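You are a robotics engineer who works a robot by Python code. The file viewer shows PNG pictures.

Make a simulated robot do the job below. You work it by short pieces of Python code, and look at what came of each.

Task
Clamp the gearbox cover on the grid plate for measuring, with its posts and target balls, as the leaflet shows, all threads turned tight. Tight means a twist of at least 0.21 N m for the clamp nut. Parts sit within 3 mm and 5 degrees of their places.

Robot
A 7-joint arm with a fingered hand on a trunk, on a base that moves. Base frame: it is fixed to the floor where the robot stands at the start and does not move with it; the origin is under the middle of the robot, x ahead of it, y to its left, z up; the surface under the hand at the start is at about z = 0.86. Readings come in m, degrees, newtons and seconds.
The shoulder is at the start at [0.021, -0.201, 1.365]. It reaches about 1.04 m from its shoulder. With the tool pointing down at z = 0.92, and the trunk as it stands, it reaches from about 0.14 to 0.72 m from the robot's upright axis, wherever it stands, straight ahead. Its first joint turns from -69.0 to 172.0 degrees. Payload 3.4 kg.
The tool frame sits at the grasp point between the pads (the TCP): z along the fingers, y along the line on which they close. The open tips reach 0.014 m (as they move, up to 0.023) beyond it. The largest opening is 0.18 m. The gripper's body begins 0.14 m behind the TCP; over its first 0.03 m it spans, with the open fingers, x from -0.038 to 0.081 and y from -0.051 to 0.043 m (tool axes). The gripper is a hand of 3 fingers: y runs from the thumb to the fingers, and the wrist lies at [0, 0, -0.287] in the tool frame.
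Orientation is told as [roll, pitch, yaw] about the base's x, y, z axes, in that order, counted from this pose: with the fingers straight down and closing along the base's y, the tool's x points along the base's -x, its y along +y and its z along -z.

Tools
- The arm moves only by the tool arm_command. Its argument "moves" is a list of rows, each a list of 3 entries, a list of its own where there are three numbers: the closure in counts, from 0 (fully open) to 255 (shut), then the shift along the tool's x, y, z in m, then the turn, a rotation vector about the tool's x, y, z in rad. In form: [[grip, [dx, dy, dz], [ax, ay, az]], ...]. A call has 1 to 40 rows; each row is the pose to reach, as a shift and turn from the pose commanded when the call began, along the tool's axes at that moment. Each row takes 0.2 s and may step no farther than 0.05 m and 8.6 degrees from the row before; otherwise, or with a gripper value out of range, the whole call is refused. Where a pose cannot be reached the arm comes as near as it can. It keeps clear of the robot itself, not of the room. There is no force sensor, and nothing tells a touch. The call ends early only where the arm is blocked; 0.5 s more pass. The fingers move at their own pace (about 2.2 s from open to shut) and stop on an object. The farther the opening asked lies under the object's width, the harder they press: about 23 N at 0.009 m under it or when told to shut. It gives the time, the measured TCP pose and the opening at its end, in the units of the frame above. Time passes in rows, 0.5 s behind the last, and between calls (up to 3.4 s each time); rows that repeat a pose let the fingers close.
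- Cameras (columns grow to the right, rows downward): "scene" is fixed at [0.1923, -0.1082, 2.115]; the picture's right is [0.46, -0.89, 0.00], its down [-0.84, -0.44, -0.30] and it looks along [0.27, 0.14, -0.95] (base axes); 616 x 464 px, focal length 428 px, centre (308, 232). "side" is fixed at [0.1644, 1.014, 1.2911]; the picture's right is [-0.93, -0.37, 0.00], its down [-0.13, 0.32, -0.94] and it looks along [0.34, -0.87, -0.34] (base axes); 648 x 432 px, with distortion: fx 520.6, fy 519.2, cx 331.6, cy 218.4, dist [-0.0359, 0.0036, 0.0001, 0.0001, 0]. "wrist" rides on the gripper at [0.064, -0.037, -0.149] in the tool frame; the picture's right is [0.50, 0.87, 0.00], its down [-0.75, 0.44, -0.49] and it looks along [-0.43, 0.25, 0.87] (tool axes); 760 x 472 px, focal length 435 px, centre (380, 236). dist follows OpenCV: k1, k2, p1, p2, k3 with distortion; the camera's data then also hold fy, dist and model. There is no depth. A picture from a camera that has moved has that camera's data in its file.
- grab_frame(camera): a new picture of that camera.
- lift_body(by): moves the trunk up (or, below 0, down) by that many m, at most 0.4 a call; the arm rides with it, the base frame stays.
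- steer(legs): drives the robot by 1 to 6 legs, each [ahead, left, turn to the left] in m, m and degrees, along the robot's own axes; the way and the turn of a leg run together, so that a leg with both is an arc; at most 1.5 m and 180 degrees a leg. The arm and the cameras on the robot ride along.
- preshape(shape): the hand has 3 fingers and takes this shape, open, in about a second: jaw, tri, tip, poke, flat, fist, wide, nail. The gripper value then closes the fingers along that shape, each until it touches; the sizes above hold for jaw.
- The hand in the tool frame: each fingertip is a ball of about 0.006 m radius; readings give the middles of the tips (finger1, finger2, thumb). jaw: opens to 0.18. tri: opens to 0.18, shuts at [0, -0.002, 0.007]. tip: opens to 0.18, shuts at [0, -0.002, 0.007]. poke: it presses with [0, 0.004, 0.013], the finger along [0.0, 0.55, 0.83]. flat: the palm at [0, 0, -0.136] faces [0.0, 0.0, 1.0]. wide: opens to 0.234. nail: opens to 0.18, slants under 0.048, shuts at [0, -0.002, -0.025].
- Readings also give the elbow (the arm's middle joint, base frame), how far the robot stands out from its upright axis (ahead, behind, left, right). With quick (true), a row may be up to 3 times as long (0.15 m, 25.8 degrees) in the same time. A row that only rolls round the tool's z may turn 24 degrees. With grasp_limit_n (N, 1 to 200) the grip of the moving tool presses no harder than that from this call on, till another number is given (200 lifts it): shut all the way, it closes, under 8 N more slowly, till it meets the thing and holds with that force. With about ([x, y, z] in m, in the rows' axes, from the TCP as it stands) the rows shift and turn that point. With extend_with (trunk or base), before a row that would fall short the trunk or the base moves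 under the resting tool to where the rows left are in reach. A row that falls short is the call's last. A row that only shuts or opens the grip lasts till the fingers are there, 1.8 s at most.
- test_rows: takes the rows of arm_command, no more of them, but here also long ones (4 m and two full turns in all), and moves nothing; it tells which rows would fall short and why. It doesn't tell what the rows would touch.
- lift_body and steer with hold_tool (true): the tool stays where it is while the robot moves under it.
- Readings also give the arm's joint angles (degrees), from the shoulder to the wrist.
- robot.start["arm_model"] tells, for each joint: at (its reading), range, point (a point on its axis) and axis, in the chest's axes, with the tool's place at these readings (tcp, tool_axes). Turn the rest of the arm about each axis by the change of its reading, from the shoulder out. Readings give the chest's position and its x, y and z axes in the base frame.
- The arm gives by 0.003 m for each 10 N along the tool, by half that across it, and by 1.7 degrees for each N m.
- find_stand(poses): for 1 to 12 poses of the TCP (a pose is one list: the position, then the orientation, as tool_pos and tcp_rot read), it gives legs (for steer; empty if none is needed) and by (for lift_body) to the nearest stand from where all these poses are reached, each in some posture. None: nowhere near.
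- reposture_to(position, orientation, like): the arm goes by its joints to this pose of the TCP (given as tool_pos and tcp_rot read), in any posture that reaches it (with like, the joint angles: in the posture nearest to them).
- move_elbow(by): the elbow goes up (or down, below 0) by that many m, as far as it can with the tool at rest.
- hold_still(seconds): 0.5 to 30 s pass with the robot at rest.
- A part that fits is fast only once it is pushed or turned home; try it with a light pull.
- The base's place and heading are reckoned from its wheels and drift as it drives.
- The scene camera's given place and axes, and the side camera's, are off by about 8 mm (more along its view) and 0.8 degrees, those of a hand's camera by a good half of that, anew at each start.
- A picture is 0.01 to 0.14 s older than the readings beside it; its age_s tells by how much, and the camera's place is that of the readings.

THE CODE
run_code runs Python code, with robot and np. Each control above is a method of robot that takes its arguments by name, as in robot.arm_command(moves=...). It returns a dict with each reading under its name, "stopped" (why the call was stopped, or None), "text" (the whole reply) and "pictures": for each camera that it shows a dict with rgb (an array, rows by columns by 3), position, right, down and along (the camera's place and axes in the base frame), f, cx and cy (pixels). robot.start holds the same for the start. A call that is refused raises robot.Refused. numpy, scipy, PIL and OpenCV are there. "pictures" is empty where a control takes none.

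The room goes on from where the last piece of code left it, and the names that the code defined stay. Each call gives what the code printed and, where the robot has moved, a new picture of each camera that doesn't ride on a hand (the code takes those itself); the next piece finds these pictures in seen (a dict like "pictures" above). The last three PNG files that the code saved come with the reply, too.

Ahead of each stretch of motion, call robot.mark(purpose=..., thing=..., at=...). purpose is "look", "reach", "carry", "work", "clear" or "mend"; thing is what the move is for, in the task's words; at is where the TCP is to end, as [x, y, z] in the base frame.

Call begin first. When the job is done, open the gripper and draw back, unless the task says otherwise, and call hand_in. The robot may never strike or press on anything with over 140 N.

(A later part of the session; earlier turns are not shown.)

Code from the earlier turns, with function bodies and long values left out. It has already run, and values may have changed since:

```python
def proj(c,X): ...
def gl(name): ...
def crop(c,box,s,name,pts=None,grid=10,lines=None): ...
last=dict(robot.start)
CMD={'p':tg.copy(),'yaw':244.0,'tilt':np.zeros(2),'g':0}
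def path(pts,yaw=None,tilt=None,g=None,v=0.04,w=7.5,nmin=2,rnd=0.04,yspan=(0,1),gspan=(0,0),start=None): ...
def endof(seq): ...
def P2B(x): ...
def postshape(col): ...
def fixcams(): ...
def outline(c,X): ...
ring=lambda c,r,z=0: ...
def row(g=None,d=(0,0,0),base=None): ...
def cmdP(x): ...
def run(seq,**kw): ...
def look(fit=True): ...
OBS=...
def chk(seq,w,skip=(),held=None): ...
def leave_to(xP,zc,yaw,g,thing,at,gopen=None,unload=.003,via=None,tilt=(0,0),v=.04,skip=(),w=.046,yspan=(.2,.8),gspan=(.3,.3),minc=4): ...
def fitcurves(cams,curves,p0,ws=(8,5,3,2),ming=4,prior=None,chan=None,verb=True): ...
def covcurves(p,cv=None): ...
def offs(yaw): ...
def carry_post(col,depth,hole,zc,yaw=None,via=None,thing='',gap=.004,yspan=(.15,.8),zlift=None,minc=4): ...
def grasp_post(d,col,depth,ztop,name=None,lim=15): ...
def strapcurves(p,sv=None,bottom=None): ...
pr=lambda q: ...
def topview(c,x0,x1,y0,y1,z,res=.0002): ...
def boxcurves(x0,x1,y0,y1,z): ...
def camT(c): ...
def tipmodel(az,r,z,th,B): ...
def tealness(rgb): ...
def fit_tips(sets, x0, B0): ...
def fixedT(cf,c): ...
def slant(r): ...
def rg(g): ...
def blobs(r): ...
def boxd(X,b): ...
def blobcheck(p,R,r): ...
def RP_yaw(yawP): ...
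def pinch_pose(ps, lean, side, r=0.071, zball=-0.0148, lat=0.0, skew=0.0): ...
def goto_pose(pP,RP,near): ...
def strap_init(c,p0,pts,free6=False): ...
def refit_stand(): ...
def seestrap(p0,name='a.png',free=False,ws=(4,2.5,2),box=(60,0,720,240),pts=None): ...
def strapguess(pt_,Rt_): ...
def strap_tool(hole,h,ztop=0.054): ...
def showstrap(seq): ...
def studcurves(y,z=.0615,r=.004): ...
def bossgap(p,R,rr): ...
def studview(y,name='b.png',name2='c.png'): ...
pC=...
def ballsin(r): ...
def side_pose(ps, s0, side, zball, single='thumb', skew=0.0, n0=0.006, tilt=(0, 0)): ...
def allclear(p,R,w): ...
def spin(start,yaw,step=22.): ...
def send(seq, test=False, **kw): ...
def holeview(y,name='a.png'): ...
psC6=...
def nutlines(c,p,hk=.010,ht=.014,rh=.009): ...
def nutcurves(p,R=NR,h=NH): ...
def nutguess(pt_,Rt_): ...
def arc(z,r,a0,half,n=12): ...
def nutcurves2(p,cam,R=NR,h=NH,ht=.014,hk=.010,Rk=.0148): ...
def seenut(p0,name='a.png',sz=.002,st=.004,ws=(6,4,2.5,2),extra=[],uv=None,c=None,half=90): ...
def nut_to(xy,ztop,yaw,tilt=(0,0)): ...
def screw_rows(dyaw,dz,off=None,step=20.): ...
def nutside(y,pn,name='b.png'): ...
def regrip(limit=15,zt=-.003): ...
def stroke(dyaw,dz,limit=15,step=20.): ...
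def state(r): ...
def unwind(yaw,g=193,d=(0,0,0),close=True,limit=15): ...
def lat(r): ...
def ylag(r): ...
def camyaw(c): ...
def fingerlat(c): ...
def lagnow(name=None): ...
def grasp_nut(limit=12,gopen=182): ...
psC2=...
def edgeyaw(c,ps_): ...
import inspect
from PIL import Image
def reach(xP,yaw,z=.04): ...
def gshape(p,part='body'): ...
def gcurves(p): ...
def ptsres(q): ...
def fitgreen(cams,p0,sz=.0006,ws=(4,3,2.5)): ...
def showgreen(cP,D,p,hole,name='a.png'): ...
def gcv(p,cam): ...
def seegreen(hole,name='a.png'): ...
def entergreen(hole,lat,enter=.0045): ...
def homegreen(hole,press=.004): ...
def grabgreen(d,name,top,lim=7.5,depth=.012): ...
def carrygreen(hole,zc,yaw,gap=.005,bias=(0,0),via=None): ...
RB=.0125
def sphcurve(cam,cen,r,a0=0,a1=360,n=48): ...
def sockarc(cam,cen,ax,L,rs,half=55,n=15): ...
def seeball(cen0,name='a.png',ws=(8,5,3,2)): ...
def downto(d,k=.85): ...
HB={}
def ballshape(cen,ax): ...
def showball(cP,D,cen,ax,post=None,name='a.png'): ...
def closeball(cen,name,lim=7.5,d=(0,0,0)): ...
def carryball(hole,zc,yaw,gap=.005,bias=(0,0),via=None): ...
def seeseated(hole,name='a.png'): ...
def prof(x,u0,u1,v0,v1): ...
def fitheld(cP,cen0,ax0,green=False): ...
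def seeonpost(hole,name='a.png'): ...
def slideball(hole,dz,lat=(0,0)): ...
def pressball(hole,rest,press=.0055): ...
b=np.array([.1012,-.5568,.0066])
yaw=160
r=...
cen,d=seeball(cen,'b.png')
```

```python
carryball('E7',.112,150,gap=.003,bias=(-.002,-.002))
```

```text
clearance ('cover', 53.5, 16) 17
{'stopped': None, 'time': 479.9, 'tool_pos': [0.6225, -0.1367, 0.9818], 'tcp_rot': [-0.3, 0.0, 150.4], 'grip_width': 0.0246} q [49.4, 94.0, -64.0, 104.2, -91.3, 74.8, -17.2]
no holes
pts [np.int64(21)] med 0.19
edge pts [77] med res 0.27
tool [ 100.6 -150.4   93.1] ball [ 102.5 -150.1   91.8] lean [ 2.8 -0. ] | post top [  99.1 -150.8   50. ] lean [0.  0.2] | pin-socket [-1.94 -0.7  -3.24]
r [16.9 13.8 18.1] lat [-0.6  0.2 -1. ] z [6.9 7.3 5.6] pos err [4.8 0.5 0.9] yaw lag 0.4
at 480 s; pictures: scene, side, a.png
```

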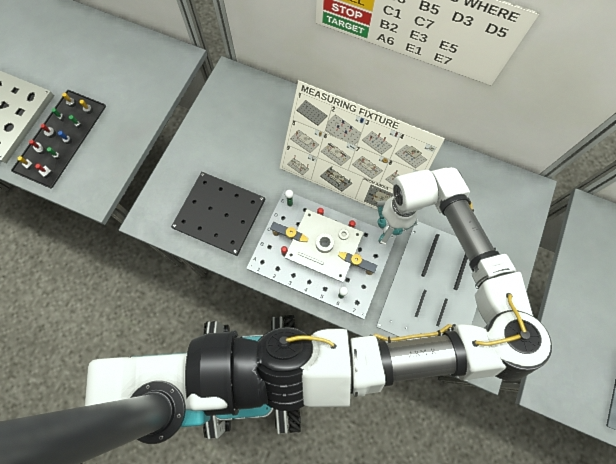

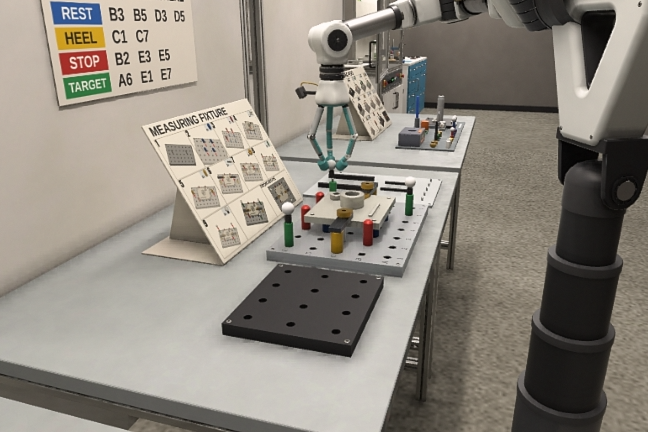

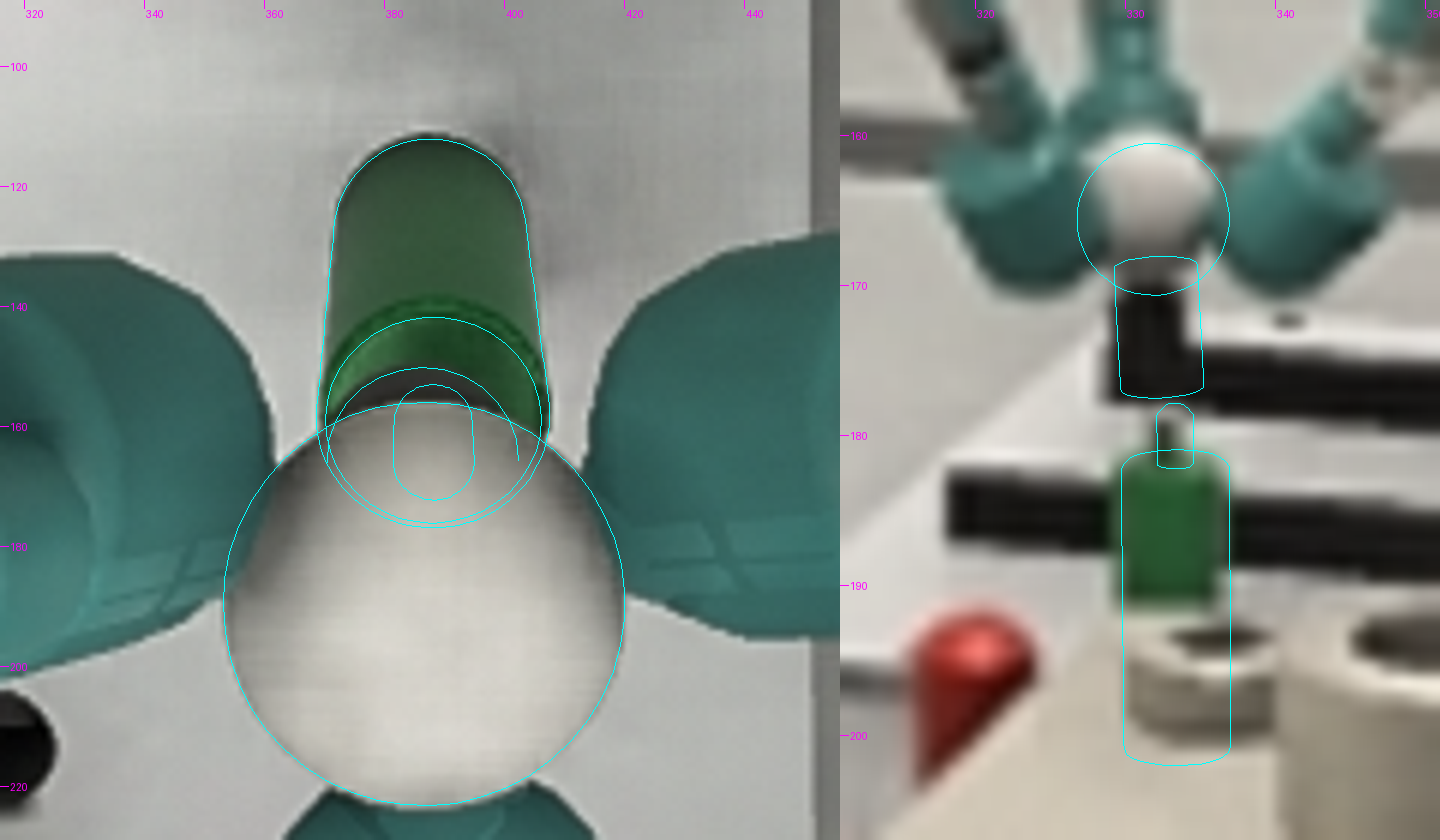

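```python
run([row(d=(-.0012,-.0003,-.001)),row(d=(-.002,-.0005,-.002))]); seeonpost('E7')
```

```text
{'stopped': None, 'time': 480.7, 'tool_pos': [0.6203, -0.1378, 0.9797], 'tcp_rot': [-0.3, 0.0, 150.4], 'grip_width': 0.0246} q [49.1, 94.4, -64.2, 104.6, -91.3, 74.3, -17.1]
no holes
pts [np.int64(18)] med 0.2
edge pts [79] med res 0.34
tool [  98.5 -150.6   91.1] ball [ 100.4 -150.2   89.8] lean [ 2.8 -0.1] | post top [  99.8 -149.8   50. ] lean [ 0.1 -0. ] | pin-socket [ 0.83  0.27 -1.28]
r [16.9 13.8 18.1] lat [-0.6  0.2 -1. ] z [6.9 7.3 5.6] pos err [4.6 0.  0.8] yaw lag 0.4
at 481 s; pictures: scene, side, a.png
```

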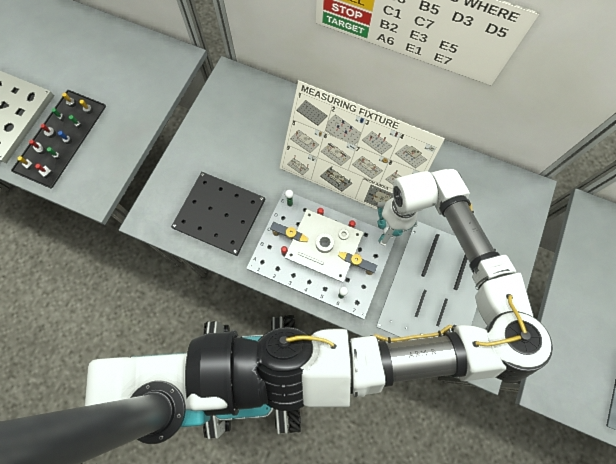

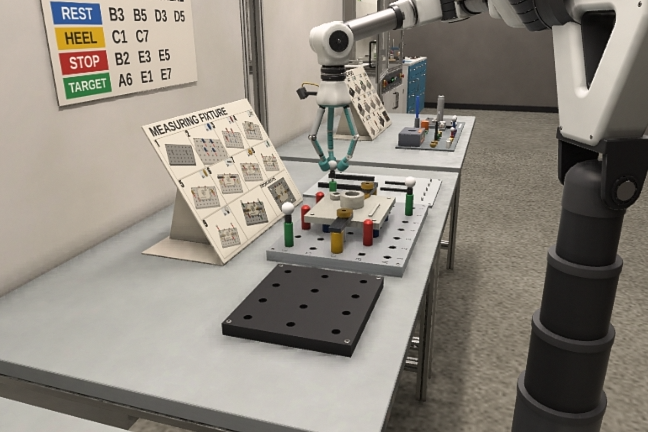

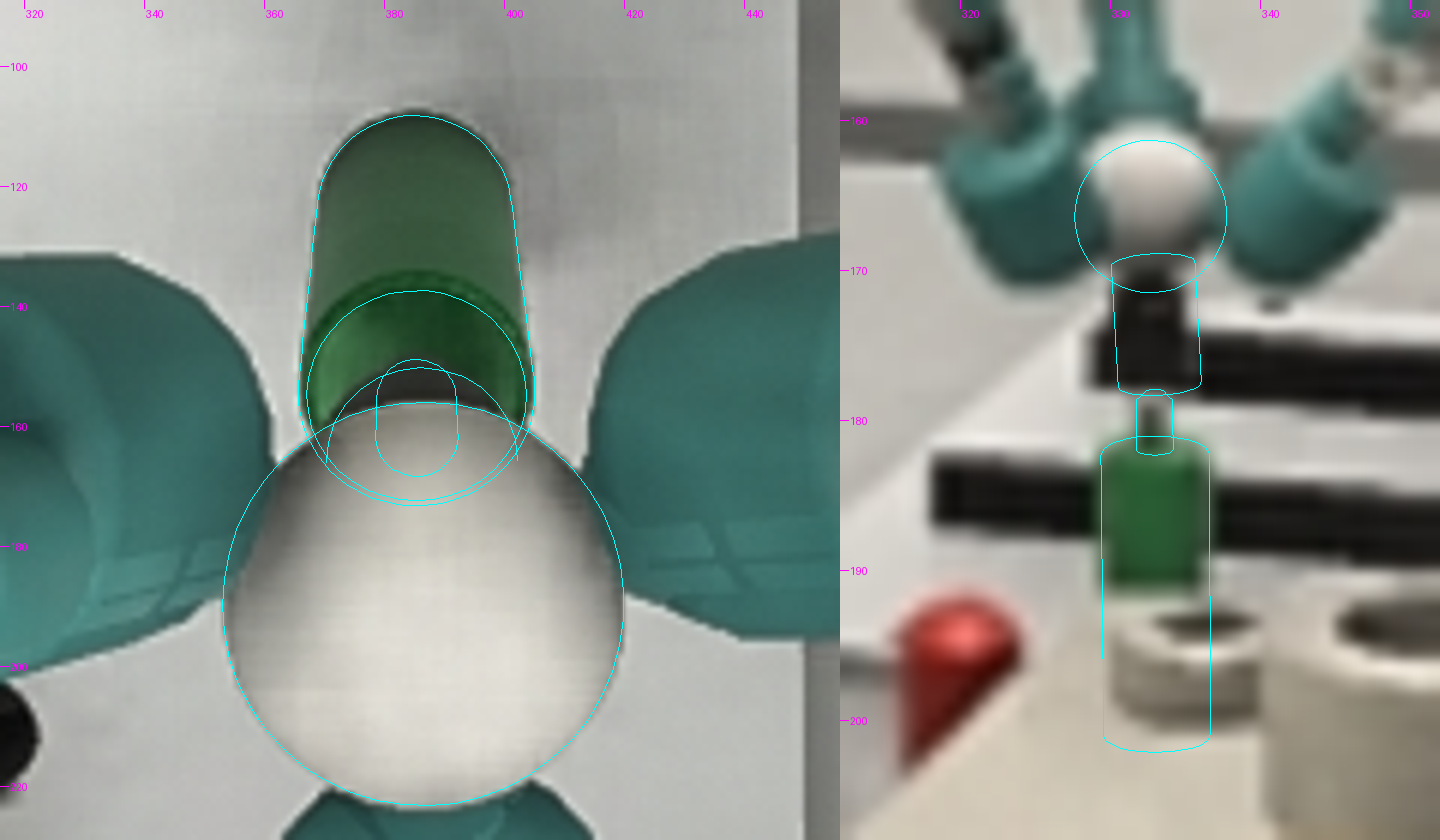

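```python
if slideball('E7',.0085): pressball('E7',HB['cen'][2]+.002-.0786,press=.006)
```

```text
{'stopped': None, 'time': 481.7, 'tool_pos': [0.6204, -0.138, 0.9713], 'tcp_rot': [-0.3, 0.0, 150.4], 'grip_width': 0.0247} q [48.6, 94.2, -64.7, 104.4, -91.7, 73.2, -17.0]
no holes
pts [np.int64(21)] med 0.14
edge pts [75] med res 0.3
tool [  96.8 -151.    83.1] ball [  98.7 -150.6   81.8] lean [ 1.9 -0.8] | post top [  99.  -149.9   50. ] lean [ 0.3 -0. ] | pin-socket [1.23 0.28 6.77]
r [16.9 13.8 18.1] lat [-0.6  0.2 -1. ] z [6.9 7.3 5.6] pos err [ 4.7 -0.2  0.9] yaw lag 0.4
short 0.5 by readings 0.1 ball moved in hand 0.1
{'stopped': None, 'time': 482.8, 'tool_pos': [0.6199, -0.1364, 0.9638], 'tcp_rot': [-0.5, 0.2, 150.3], 'grip_width': 0.0263} q [48.0, 93.8, -65.1, 103.9, -92.0, 72.2, -17.1]
r [16.  13.1 18.4] lat [0.8 1.2 1.2] z [6.5 7.4 5.1] pos err [3.4 1.  4.6] yaw lag 0.3
no holes
tool [  98.  -151.7   77.3] ball by grip [  99.9 -151.3   76. ]
at 483 s; pictures: scene, side, a.png, b.png
```

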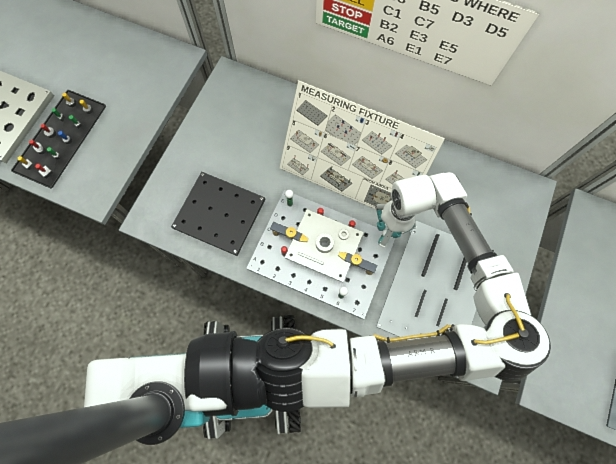

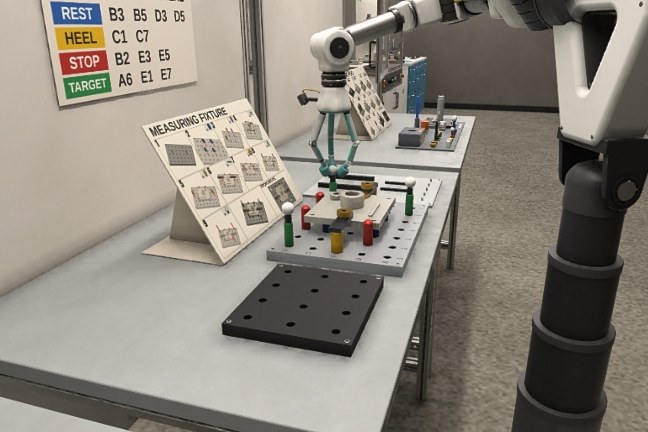

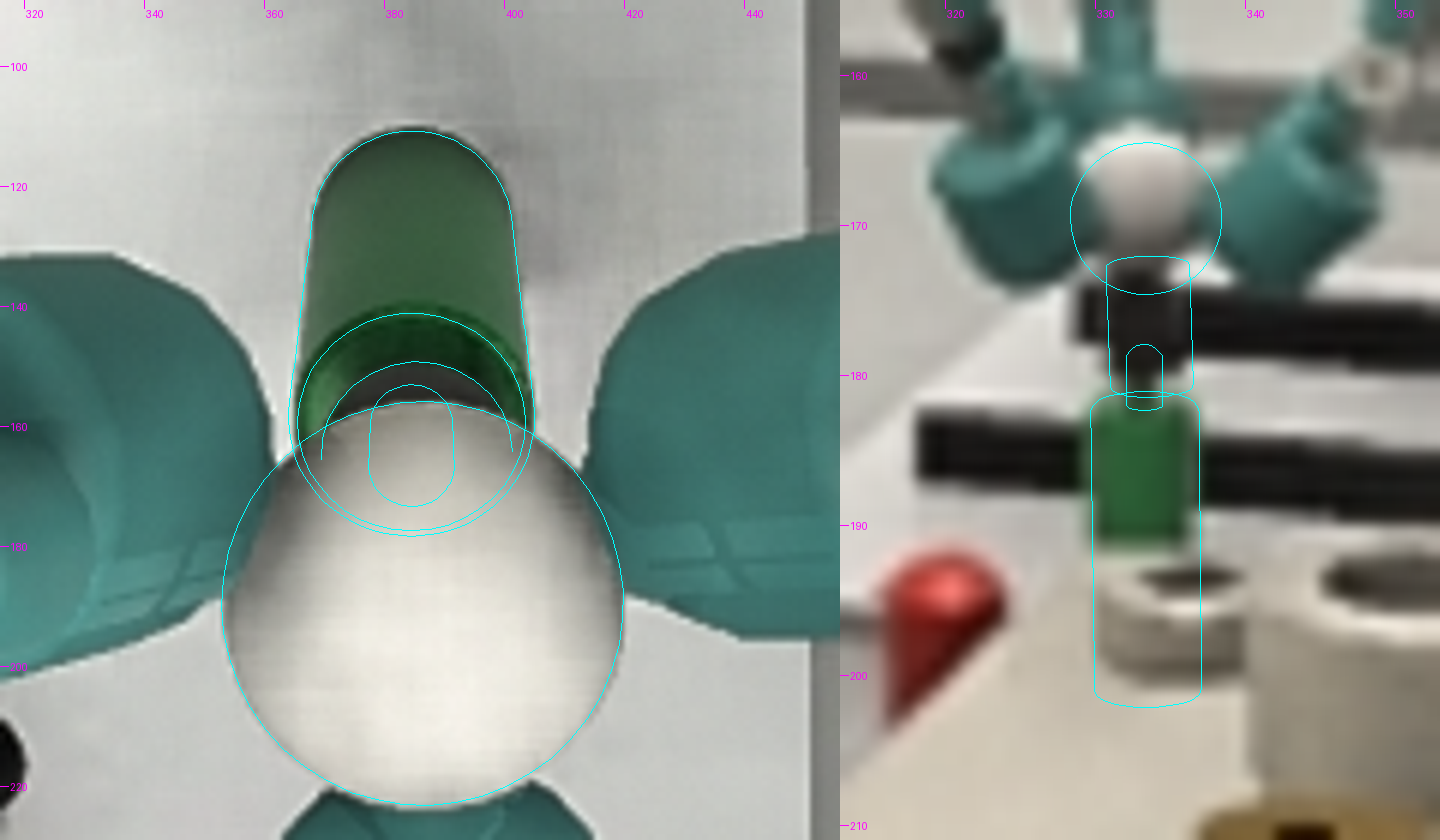

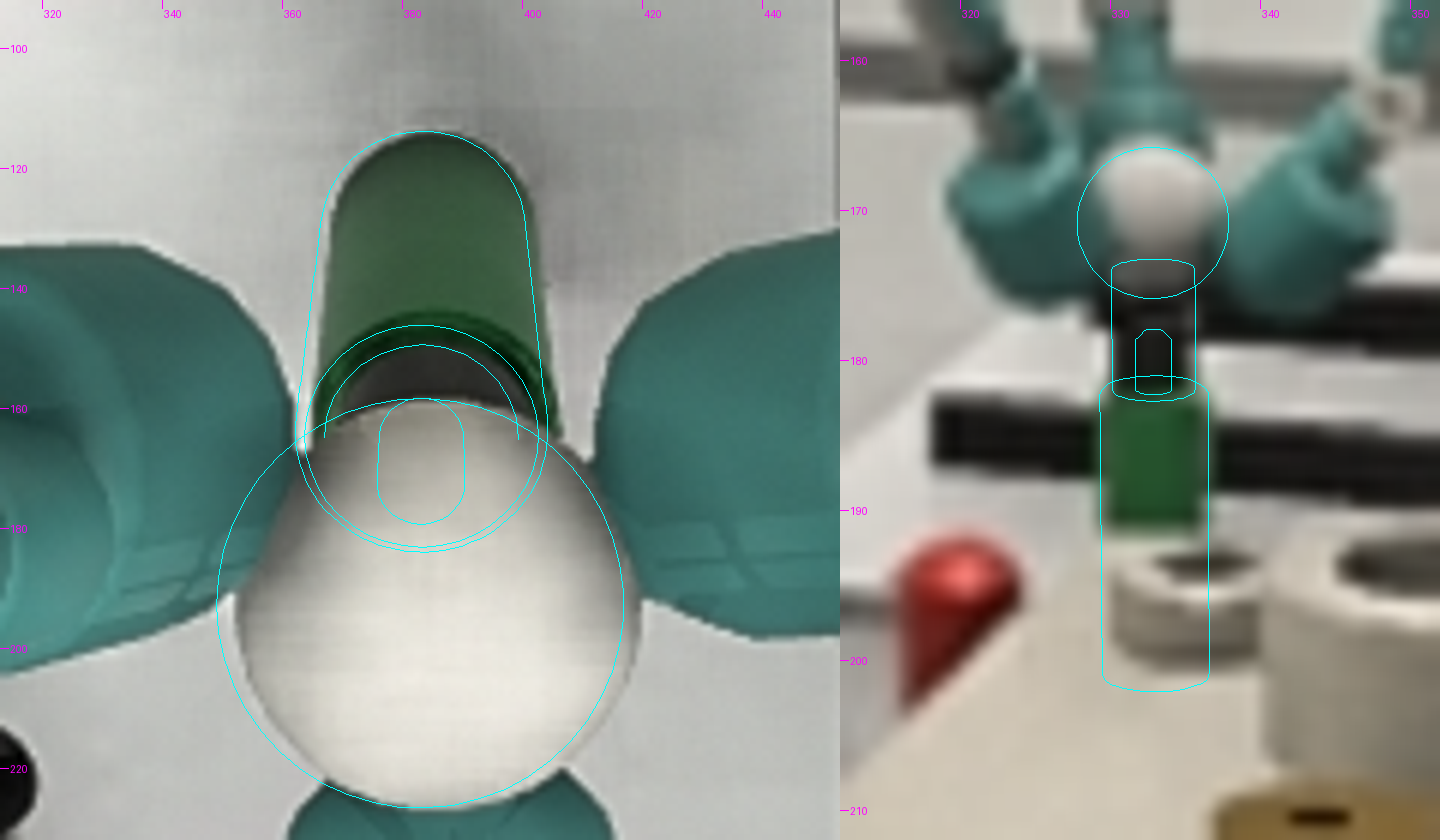

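```python
r=run([row(d=(0,0,-.0025))]); state(r); seeseated('E7','b.png')
OBS['E7']=(.1,-.15,.0125,.0915)
pre=[row(d=(0,0,.0055)),row(190,d=(0,0,.0055))]
a=CMD['p'].copy(); a[2]=cmdP([0,0,.15])[2]; end=np.array([.04,-.24,.22])
seq=path([a,cmdP(end)],yaw=90,g=90,yspan=(.3,1),gspan=(.35,.35),rnd=.035,v=.03,start=endof(pre))
print(chk(seq,.046,skip=('E7',)),len(seq))
robot.mark(purpose='clear',thing='target ball on post E7',at=P2B(end).round(3).tolist())
run(pre); run(seq)
c=look(); Image.fromarray(c['rgb']).resize((1520,944),Image.LANCZOS).save('w.png')
```

```text
{'stopped': None, 'time': 483.3, 'tool_pos': [0.6204, -0.1382, 0.9639], 'tcp_rot': [-0.6, 0.3, 150.3], 'grip_width': 0.0268} q [47.9, 93.7, -65.2, 103.8, -92.0, 72.0, -17.1]
r [16.  13.1 18.4] lat [0.8 1.2 1.2] z [6.5 5.6 5.1] pos err [ 3.9 -0.8  7.2] yaw lag 0.3
no holes
tool [  98.1 -151.5   76.7] ball by grip [ 100.  -151.1   75.4]
('sC6_4', 34.0, 0) 14
{'stopped': None, 'time': 484.8, 'tool_pos': [0.6199, -0.1372, 0.9628], 'tcp_rot': [-0.3, 0.0, 150.3], 'grip_width': 0.0468} q [47.8, 93.8, -65.2, 104.1, -92.1, 72.1, -16.9]
{'stopped': None, 'time': 488.0, 'tool_pos': [0.5705, -0.2296, 1.1086], 'tcp_rot': [-0.6, 0.0, 90.4], 'grip_width': 0.1162} q [55.2, 115.7, -61.5, 110.8, -78.3, 80.8, 29.8]
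holes 6 rms 0.17 tool shift mm [ 1.5 -0.3  0.3]
at 488 s; pictures: scene, side, b.png, w.png
```

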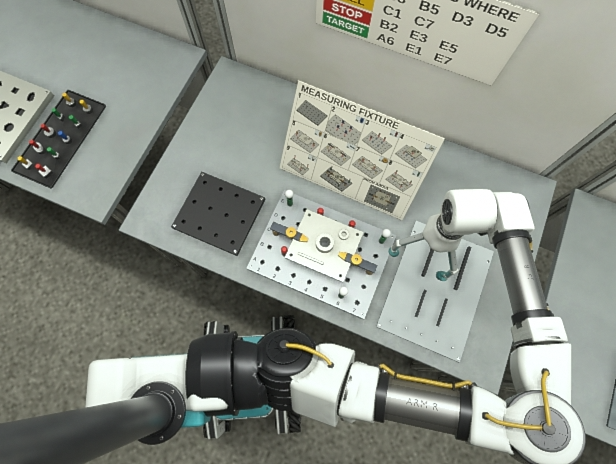

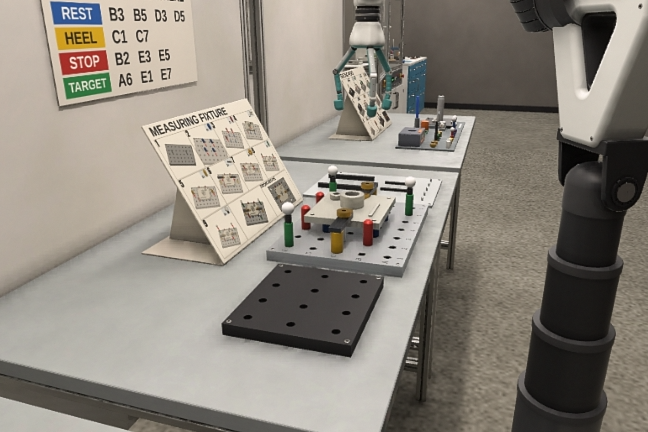

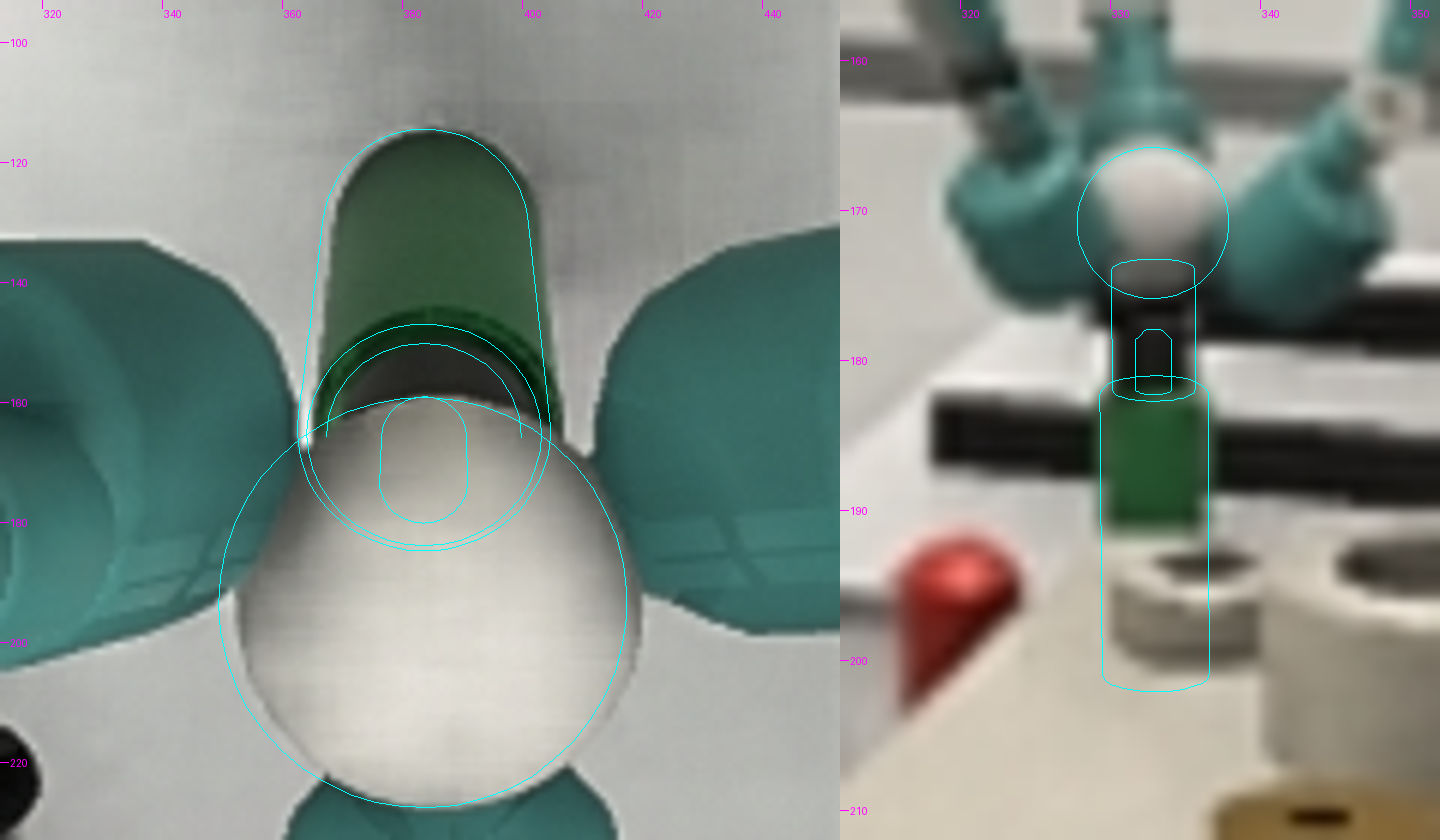

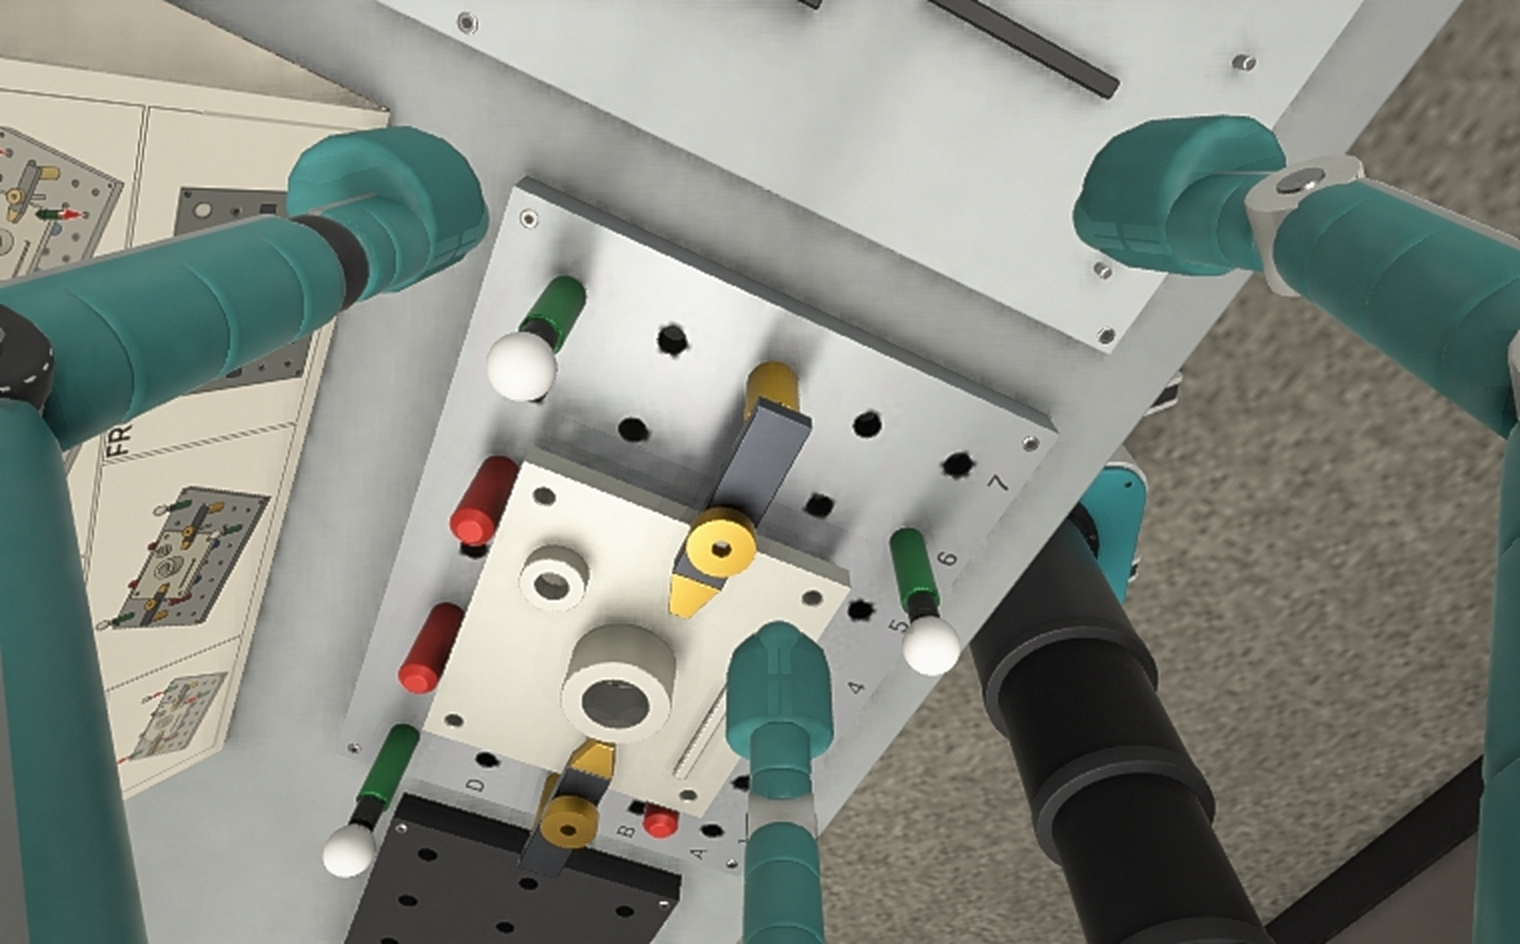

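```python
cP=c['P']; D,S=fixcams()
for h in ['E1','A6','E7']:
    cams=[cP,D]; q=fitcurves(cams,lambda q,i:[sphcurve(cams[i],q,RB,n=64 if i==0 else 24)],gl(h)+[0,0,.0786],ws=(3,2,1.5),ming=4,verb=False)
    print(h,'ball offset from its place',((q-gl(h)-[0,0,.0786])*1e3).round(1))
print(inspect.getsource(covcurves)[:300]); print(pC,psC2,psC6)
pC2=fitcurves([cP],lambda q,i:covcurves(np.r_[q[:3],pC[3:]]) if len(pC)>3 else covcurves(q),pC[:3],ws=(3,2,1.5)); print('cover',pC2*1e3)
def lines(cam):
    L=[proj(cam,X) for X in covcurves(pC)+strapcurves(psC2)+strapcurves(psC6)]
    L+=[proj(cam,ring(np.array([0,y,.068]),.015)) for y in(.1,-.1)]
    for h in ['E1','A6','E7']: L+=[proj(cam,sphcurve(cam,gl(h)+[0,0,.0786],RB)),outline(cam,gshape(np.r_[gl(h)+[0,0,.05],0,0]))]
    for h in ['B2','E3','E5']: L+=[outline(cam,postshape('red')(np.r_[gl(h)+[0,0,.0527],0,0]))]
    return L
crop(cP,(150,100,520,450),3.6,'a.png',lines=lines(cP),grid=0)
crop(D,(262,155,428,265),8,'b.png',grid=0)
a=crop(S,(240,175,405,325),5,None,grid=0); b=crop(S,(335,168,420,225),9,None,grid=0)
im=Image.new('RGB',(a.width+b.width,a.height)); im.paste(a,(0,0)); im.paste(b,(a.width,0)); im.save('c.png')
```

```text
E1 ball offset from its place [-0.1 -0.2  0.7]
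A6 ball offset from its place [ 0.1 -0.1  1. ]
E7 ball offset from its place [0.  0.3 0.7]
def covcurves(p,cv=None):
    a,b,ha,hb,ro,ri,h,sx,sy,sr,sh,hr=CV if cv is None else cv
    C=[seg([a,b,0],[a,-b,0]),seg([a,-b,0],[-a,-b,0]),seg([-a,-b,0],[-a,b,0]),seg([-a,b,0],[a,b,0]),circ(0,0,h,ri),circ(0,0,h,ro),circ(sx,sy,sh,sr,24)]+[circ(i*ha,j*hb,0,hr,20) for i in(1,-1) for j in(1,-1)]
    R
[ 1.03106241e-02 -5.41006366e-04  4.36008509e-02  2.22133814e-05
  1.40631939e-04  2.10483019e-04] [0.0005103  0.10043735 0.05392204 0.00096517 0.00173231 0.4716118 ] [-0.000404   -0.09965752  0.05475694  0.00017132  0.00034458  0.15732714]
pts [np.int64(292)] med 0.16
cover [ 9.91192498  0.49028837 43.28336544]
at 488 s; pictures: a.png, b.png, c.png
```

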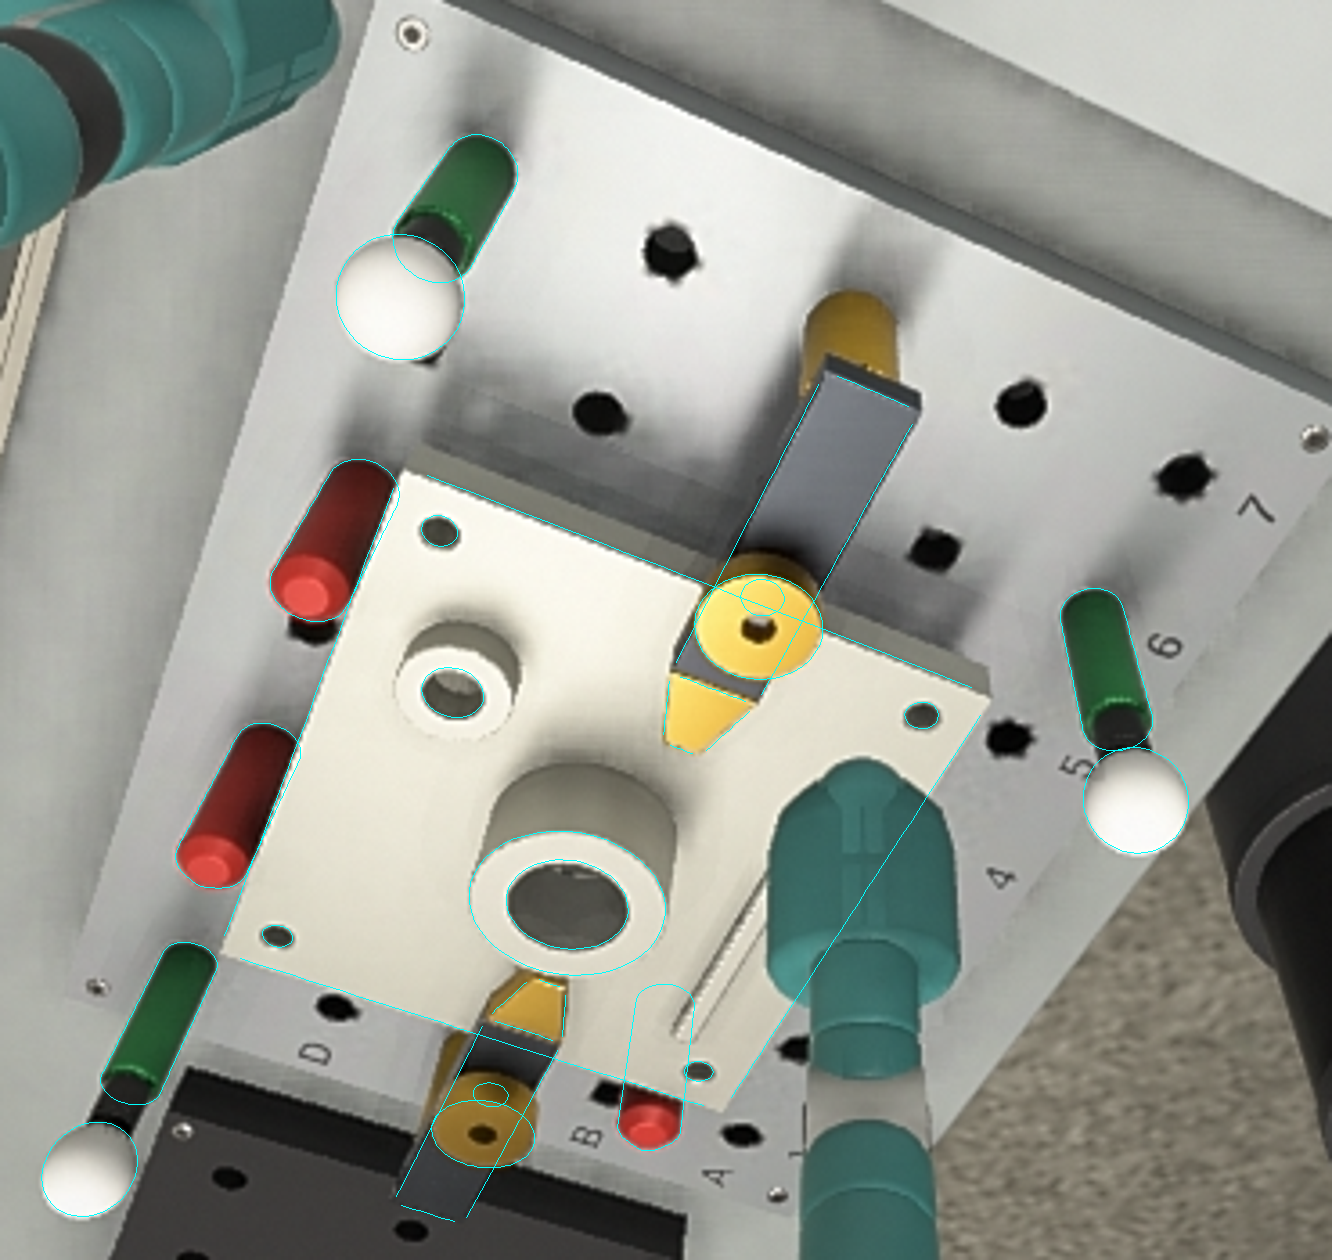

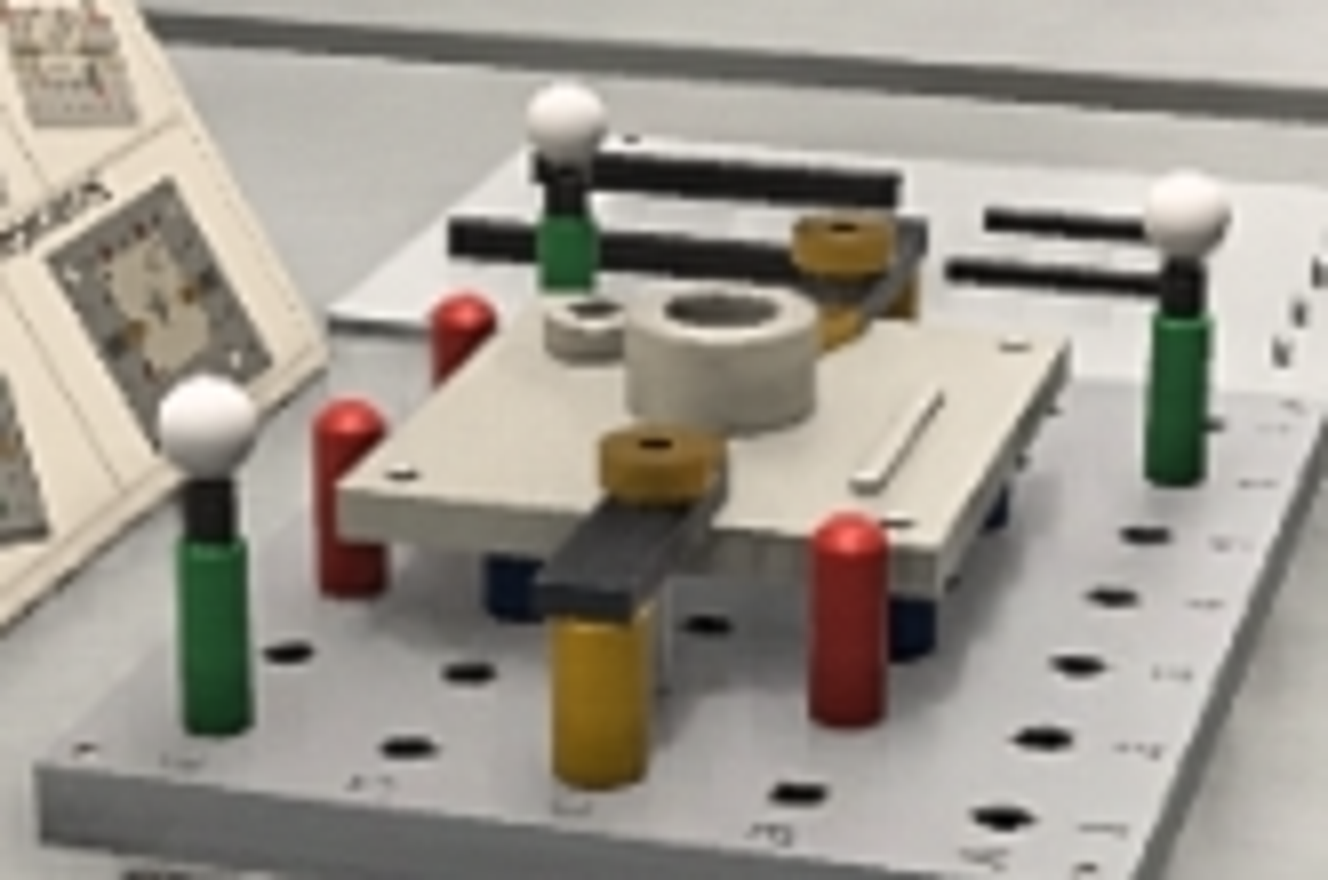

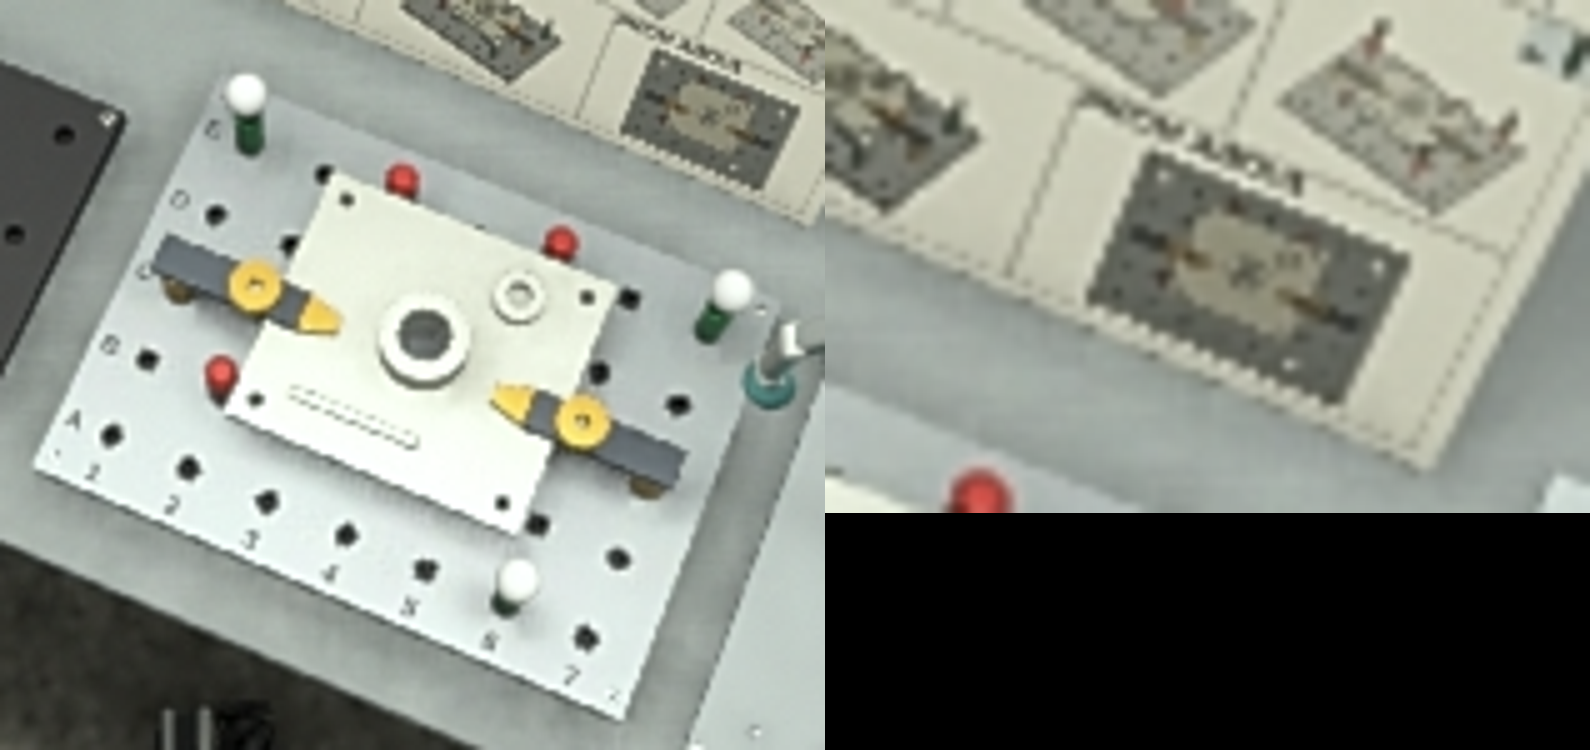

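Request:
hand_in()

```text
Handed in.
```

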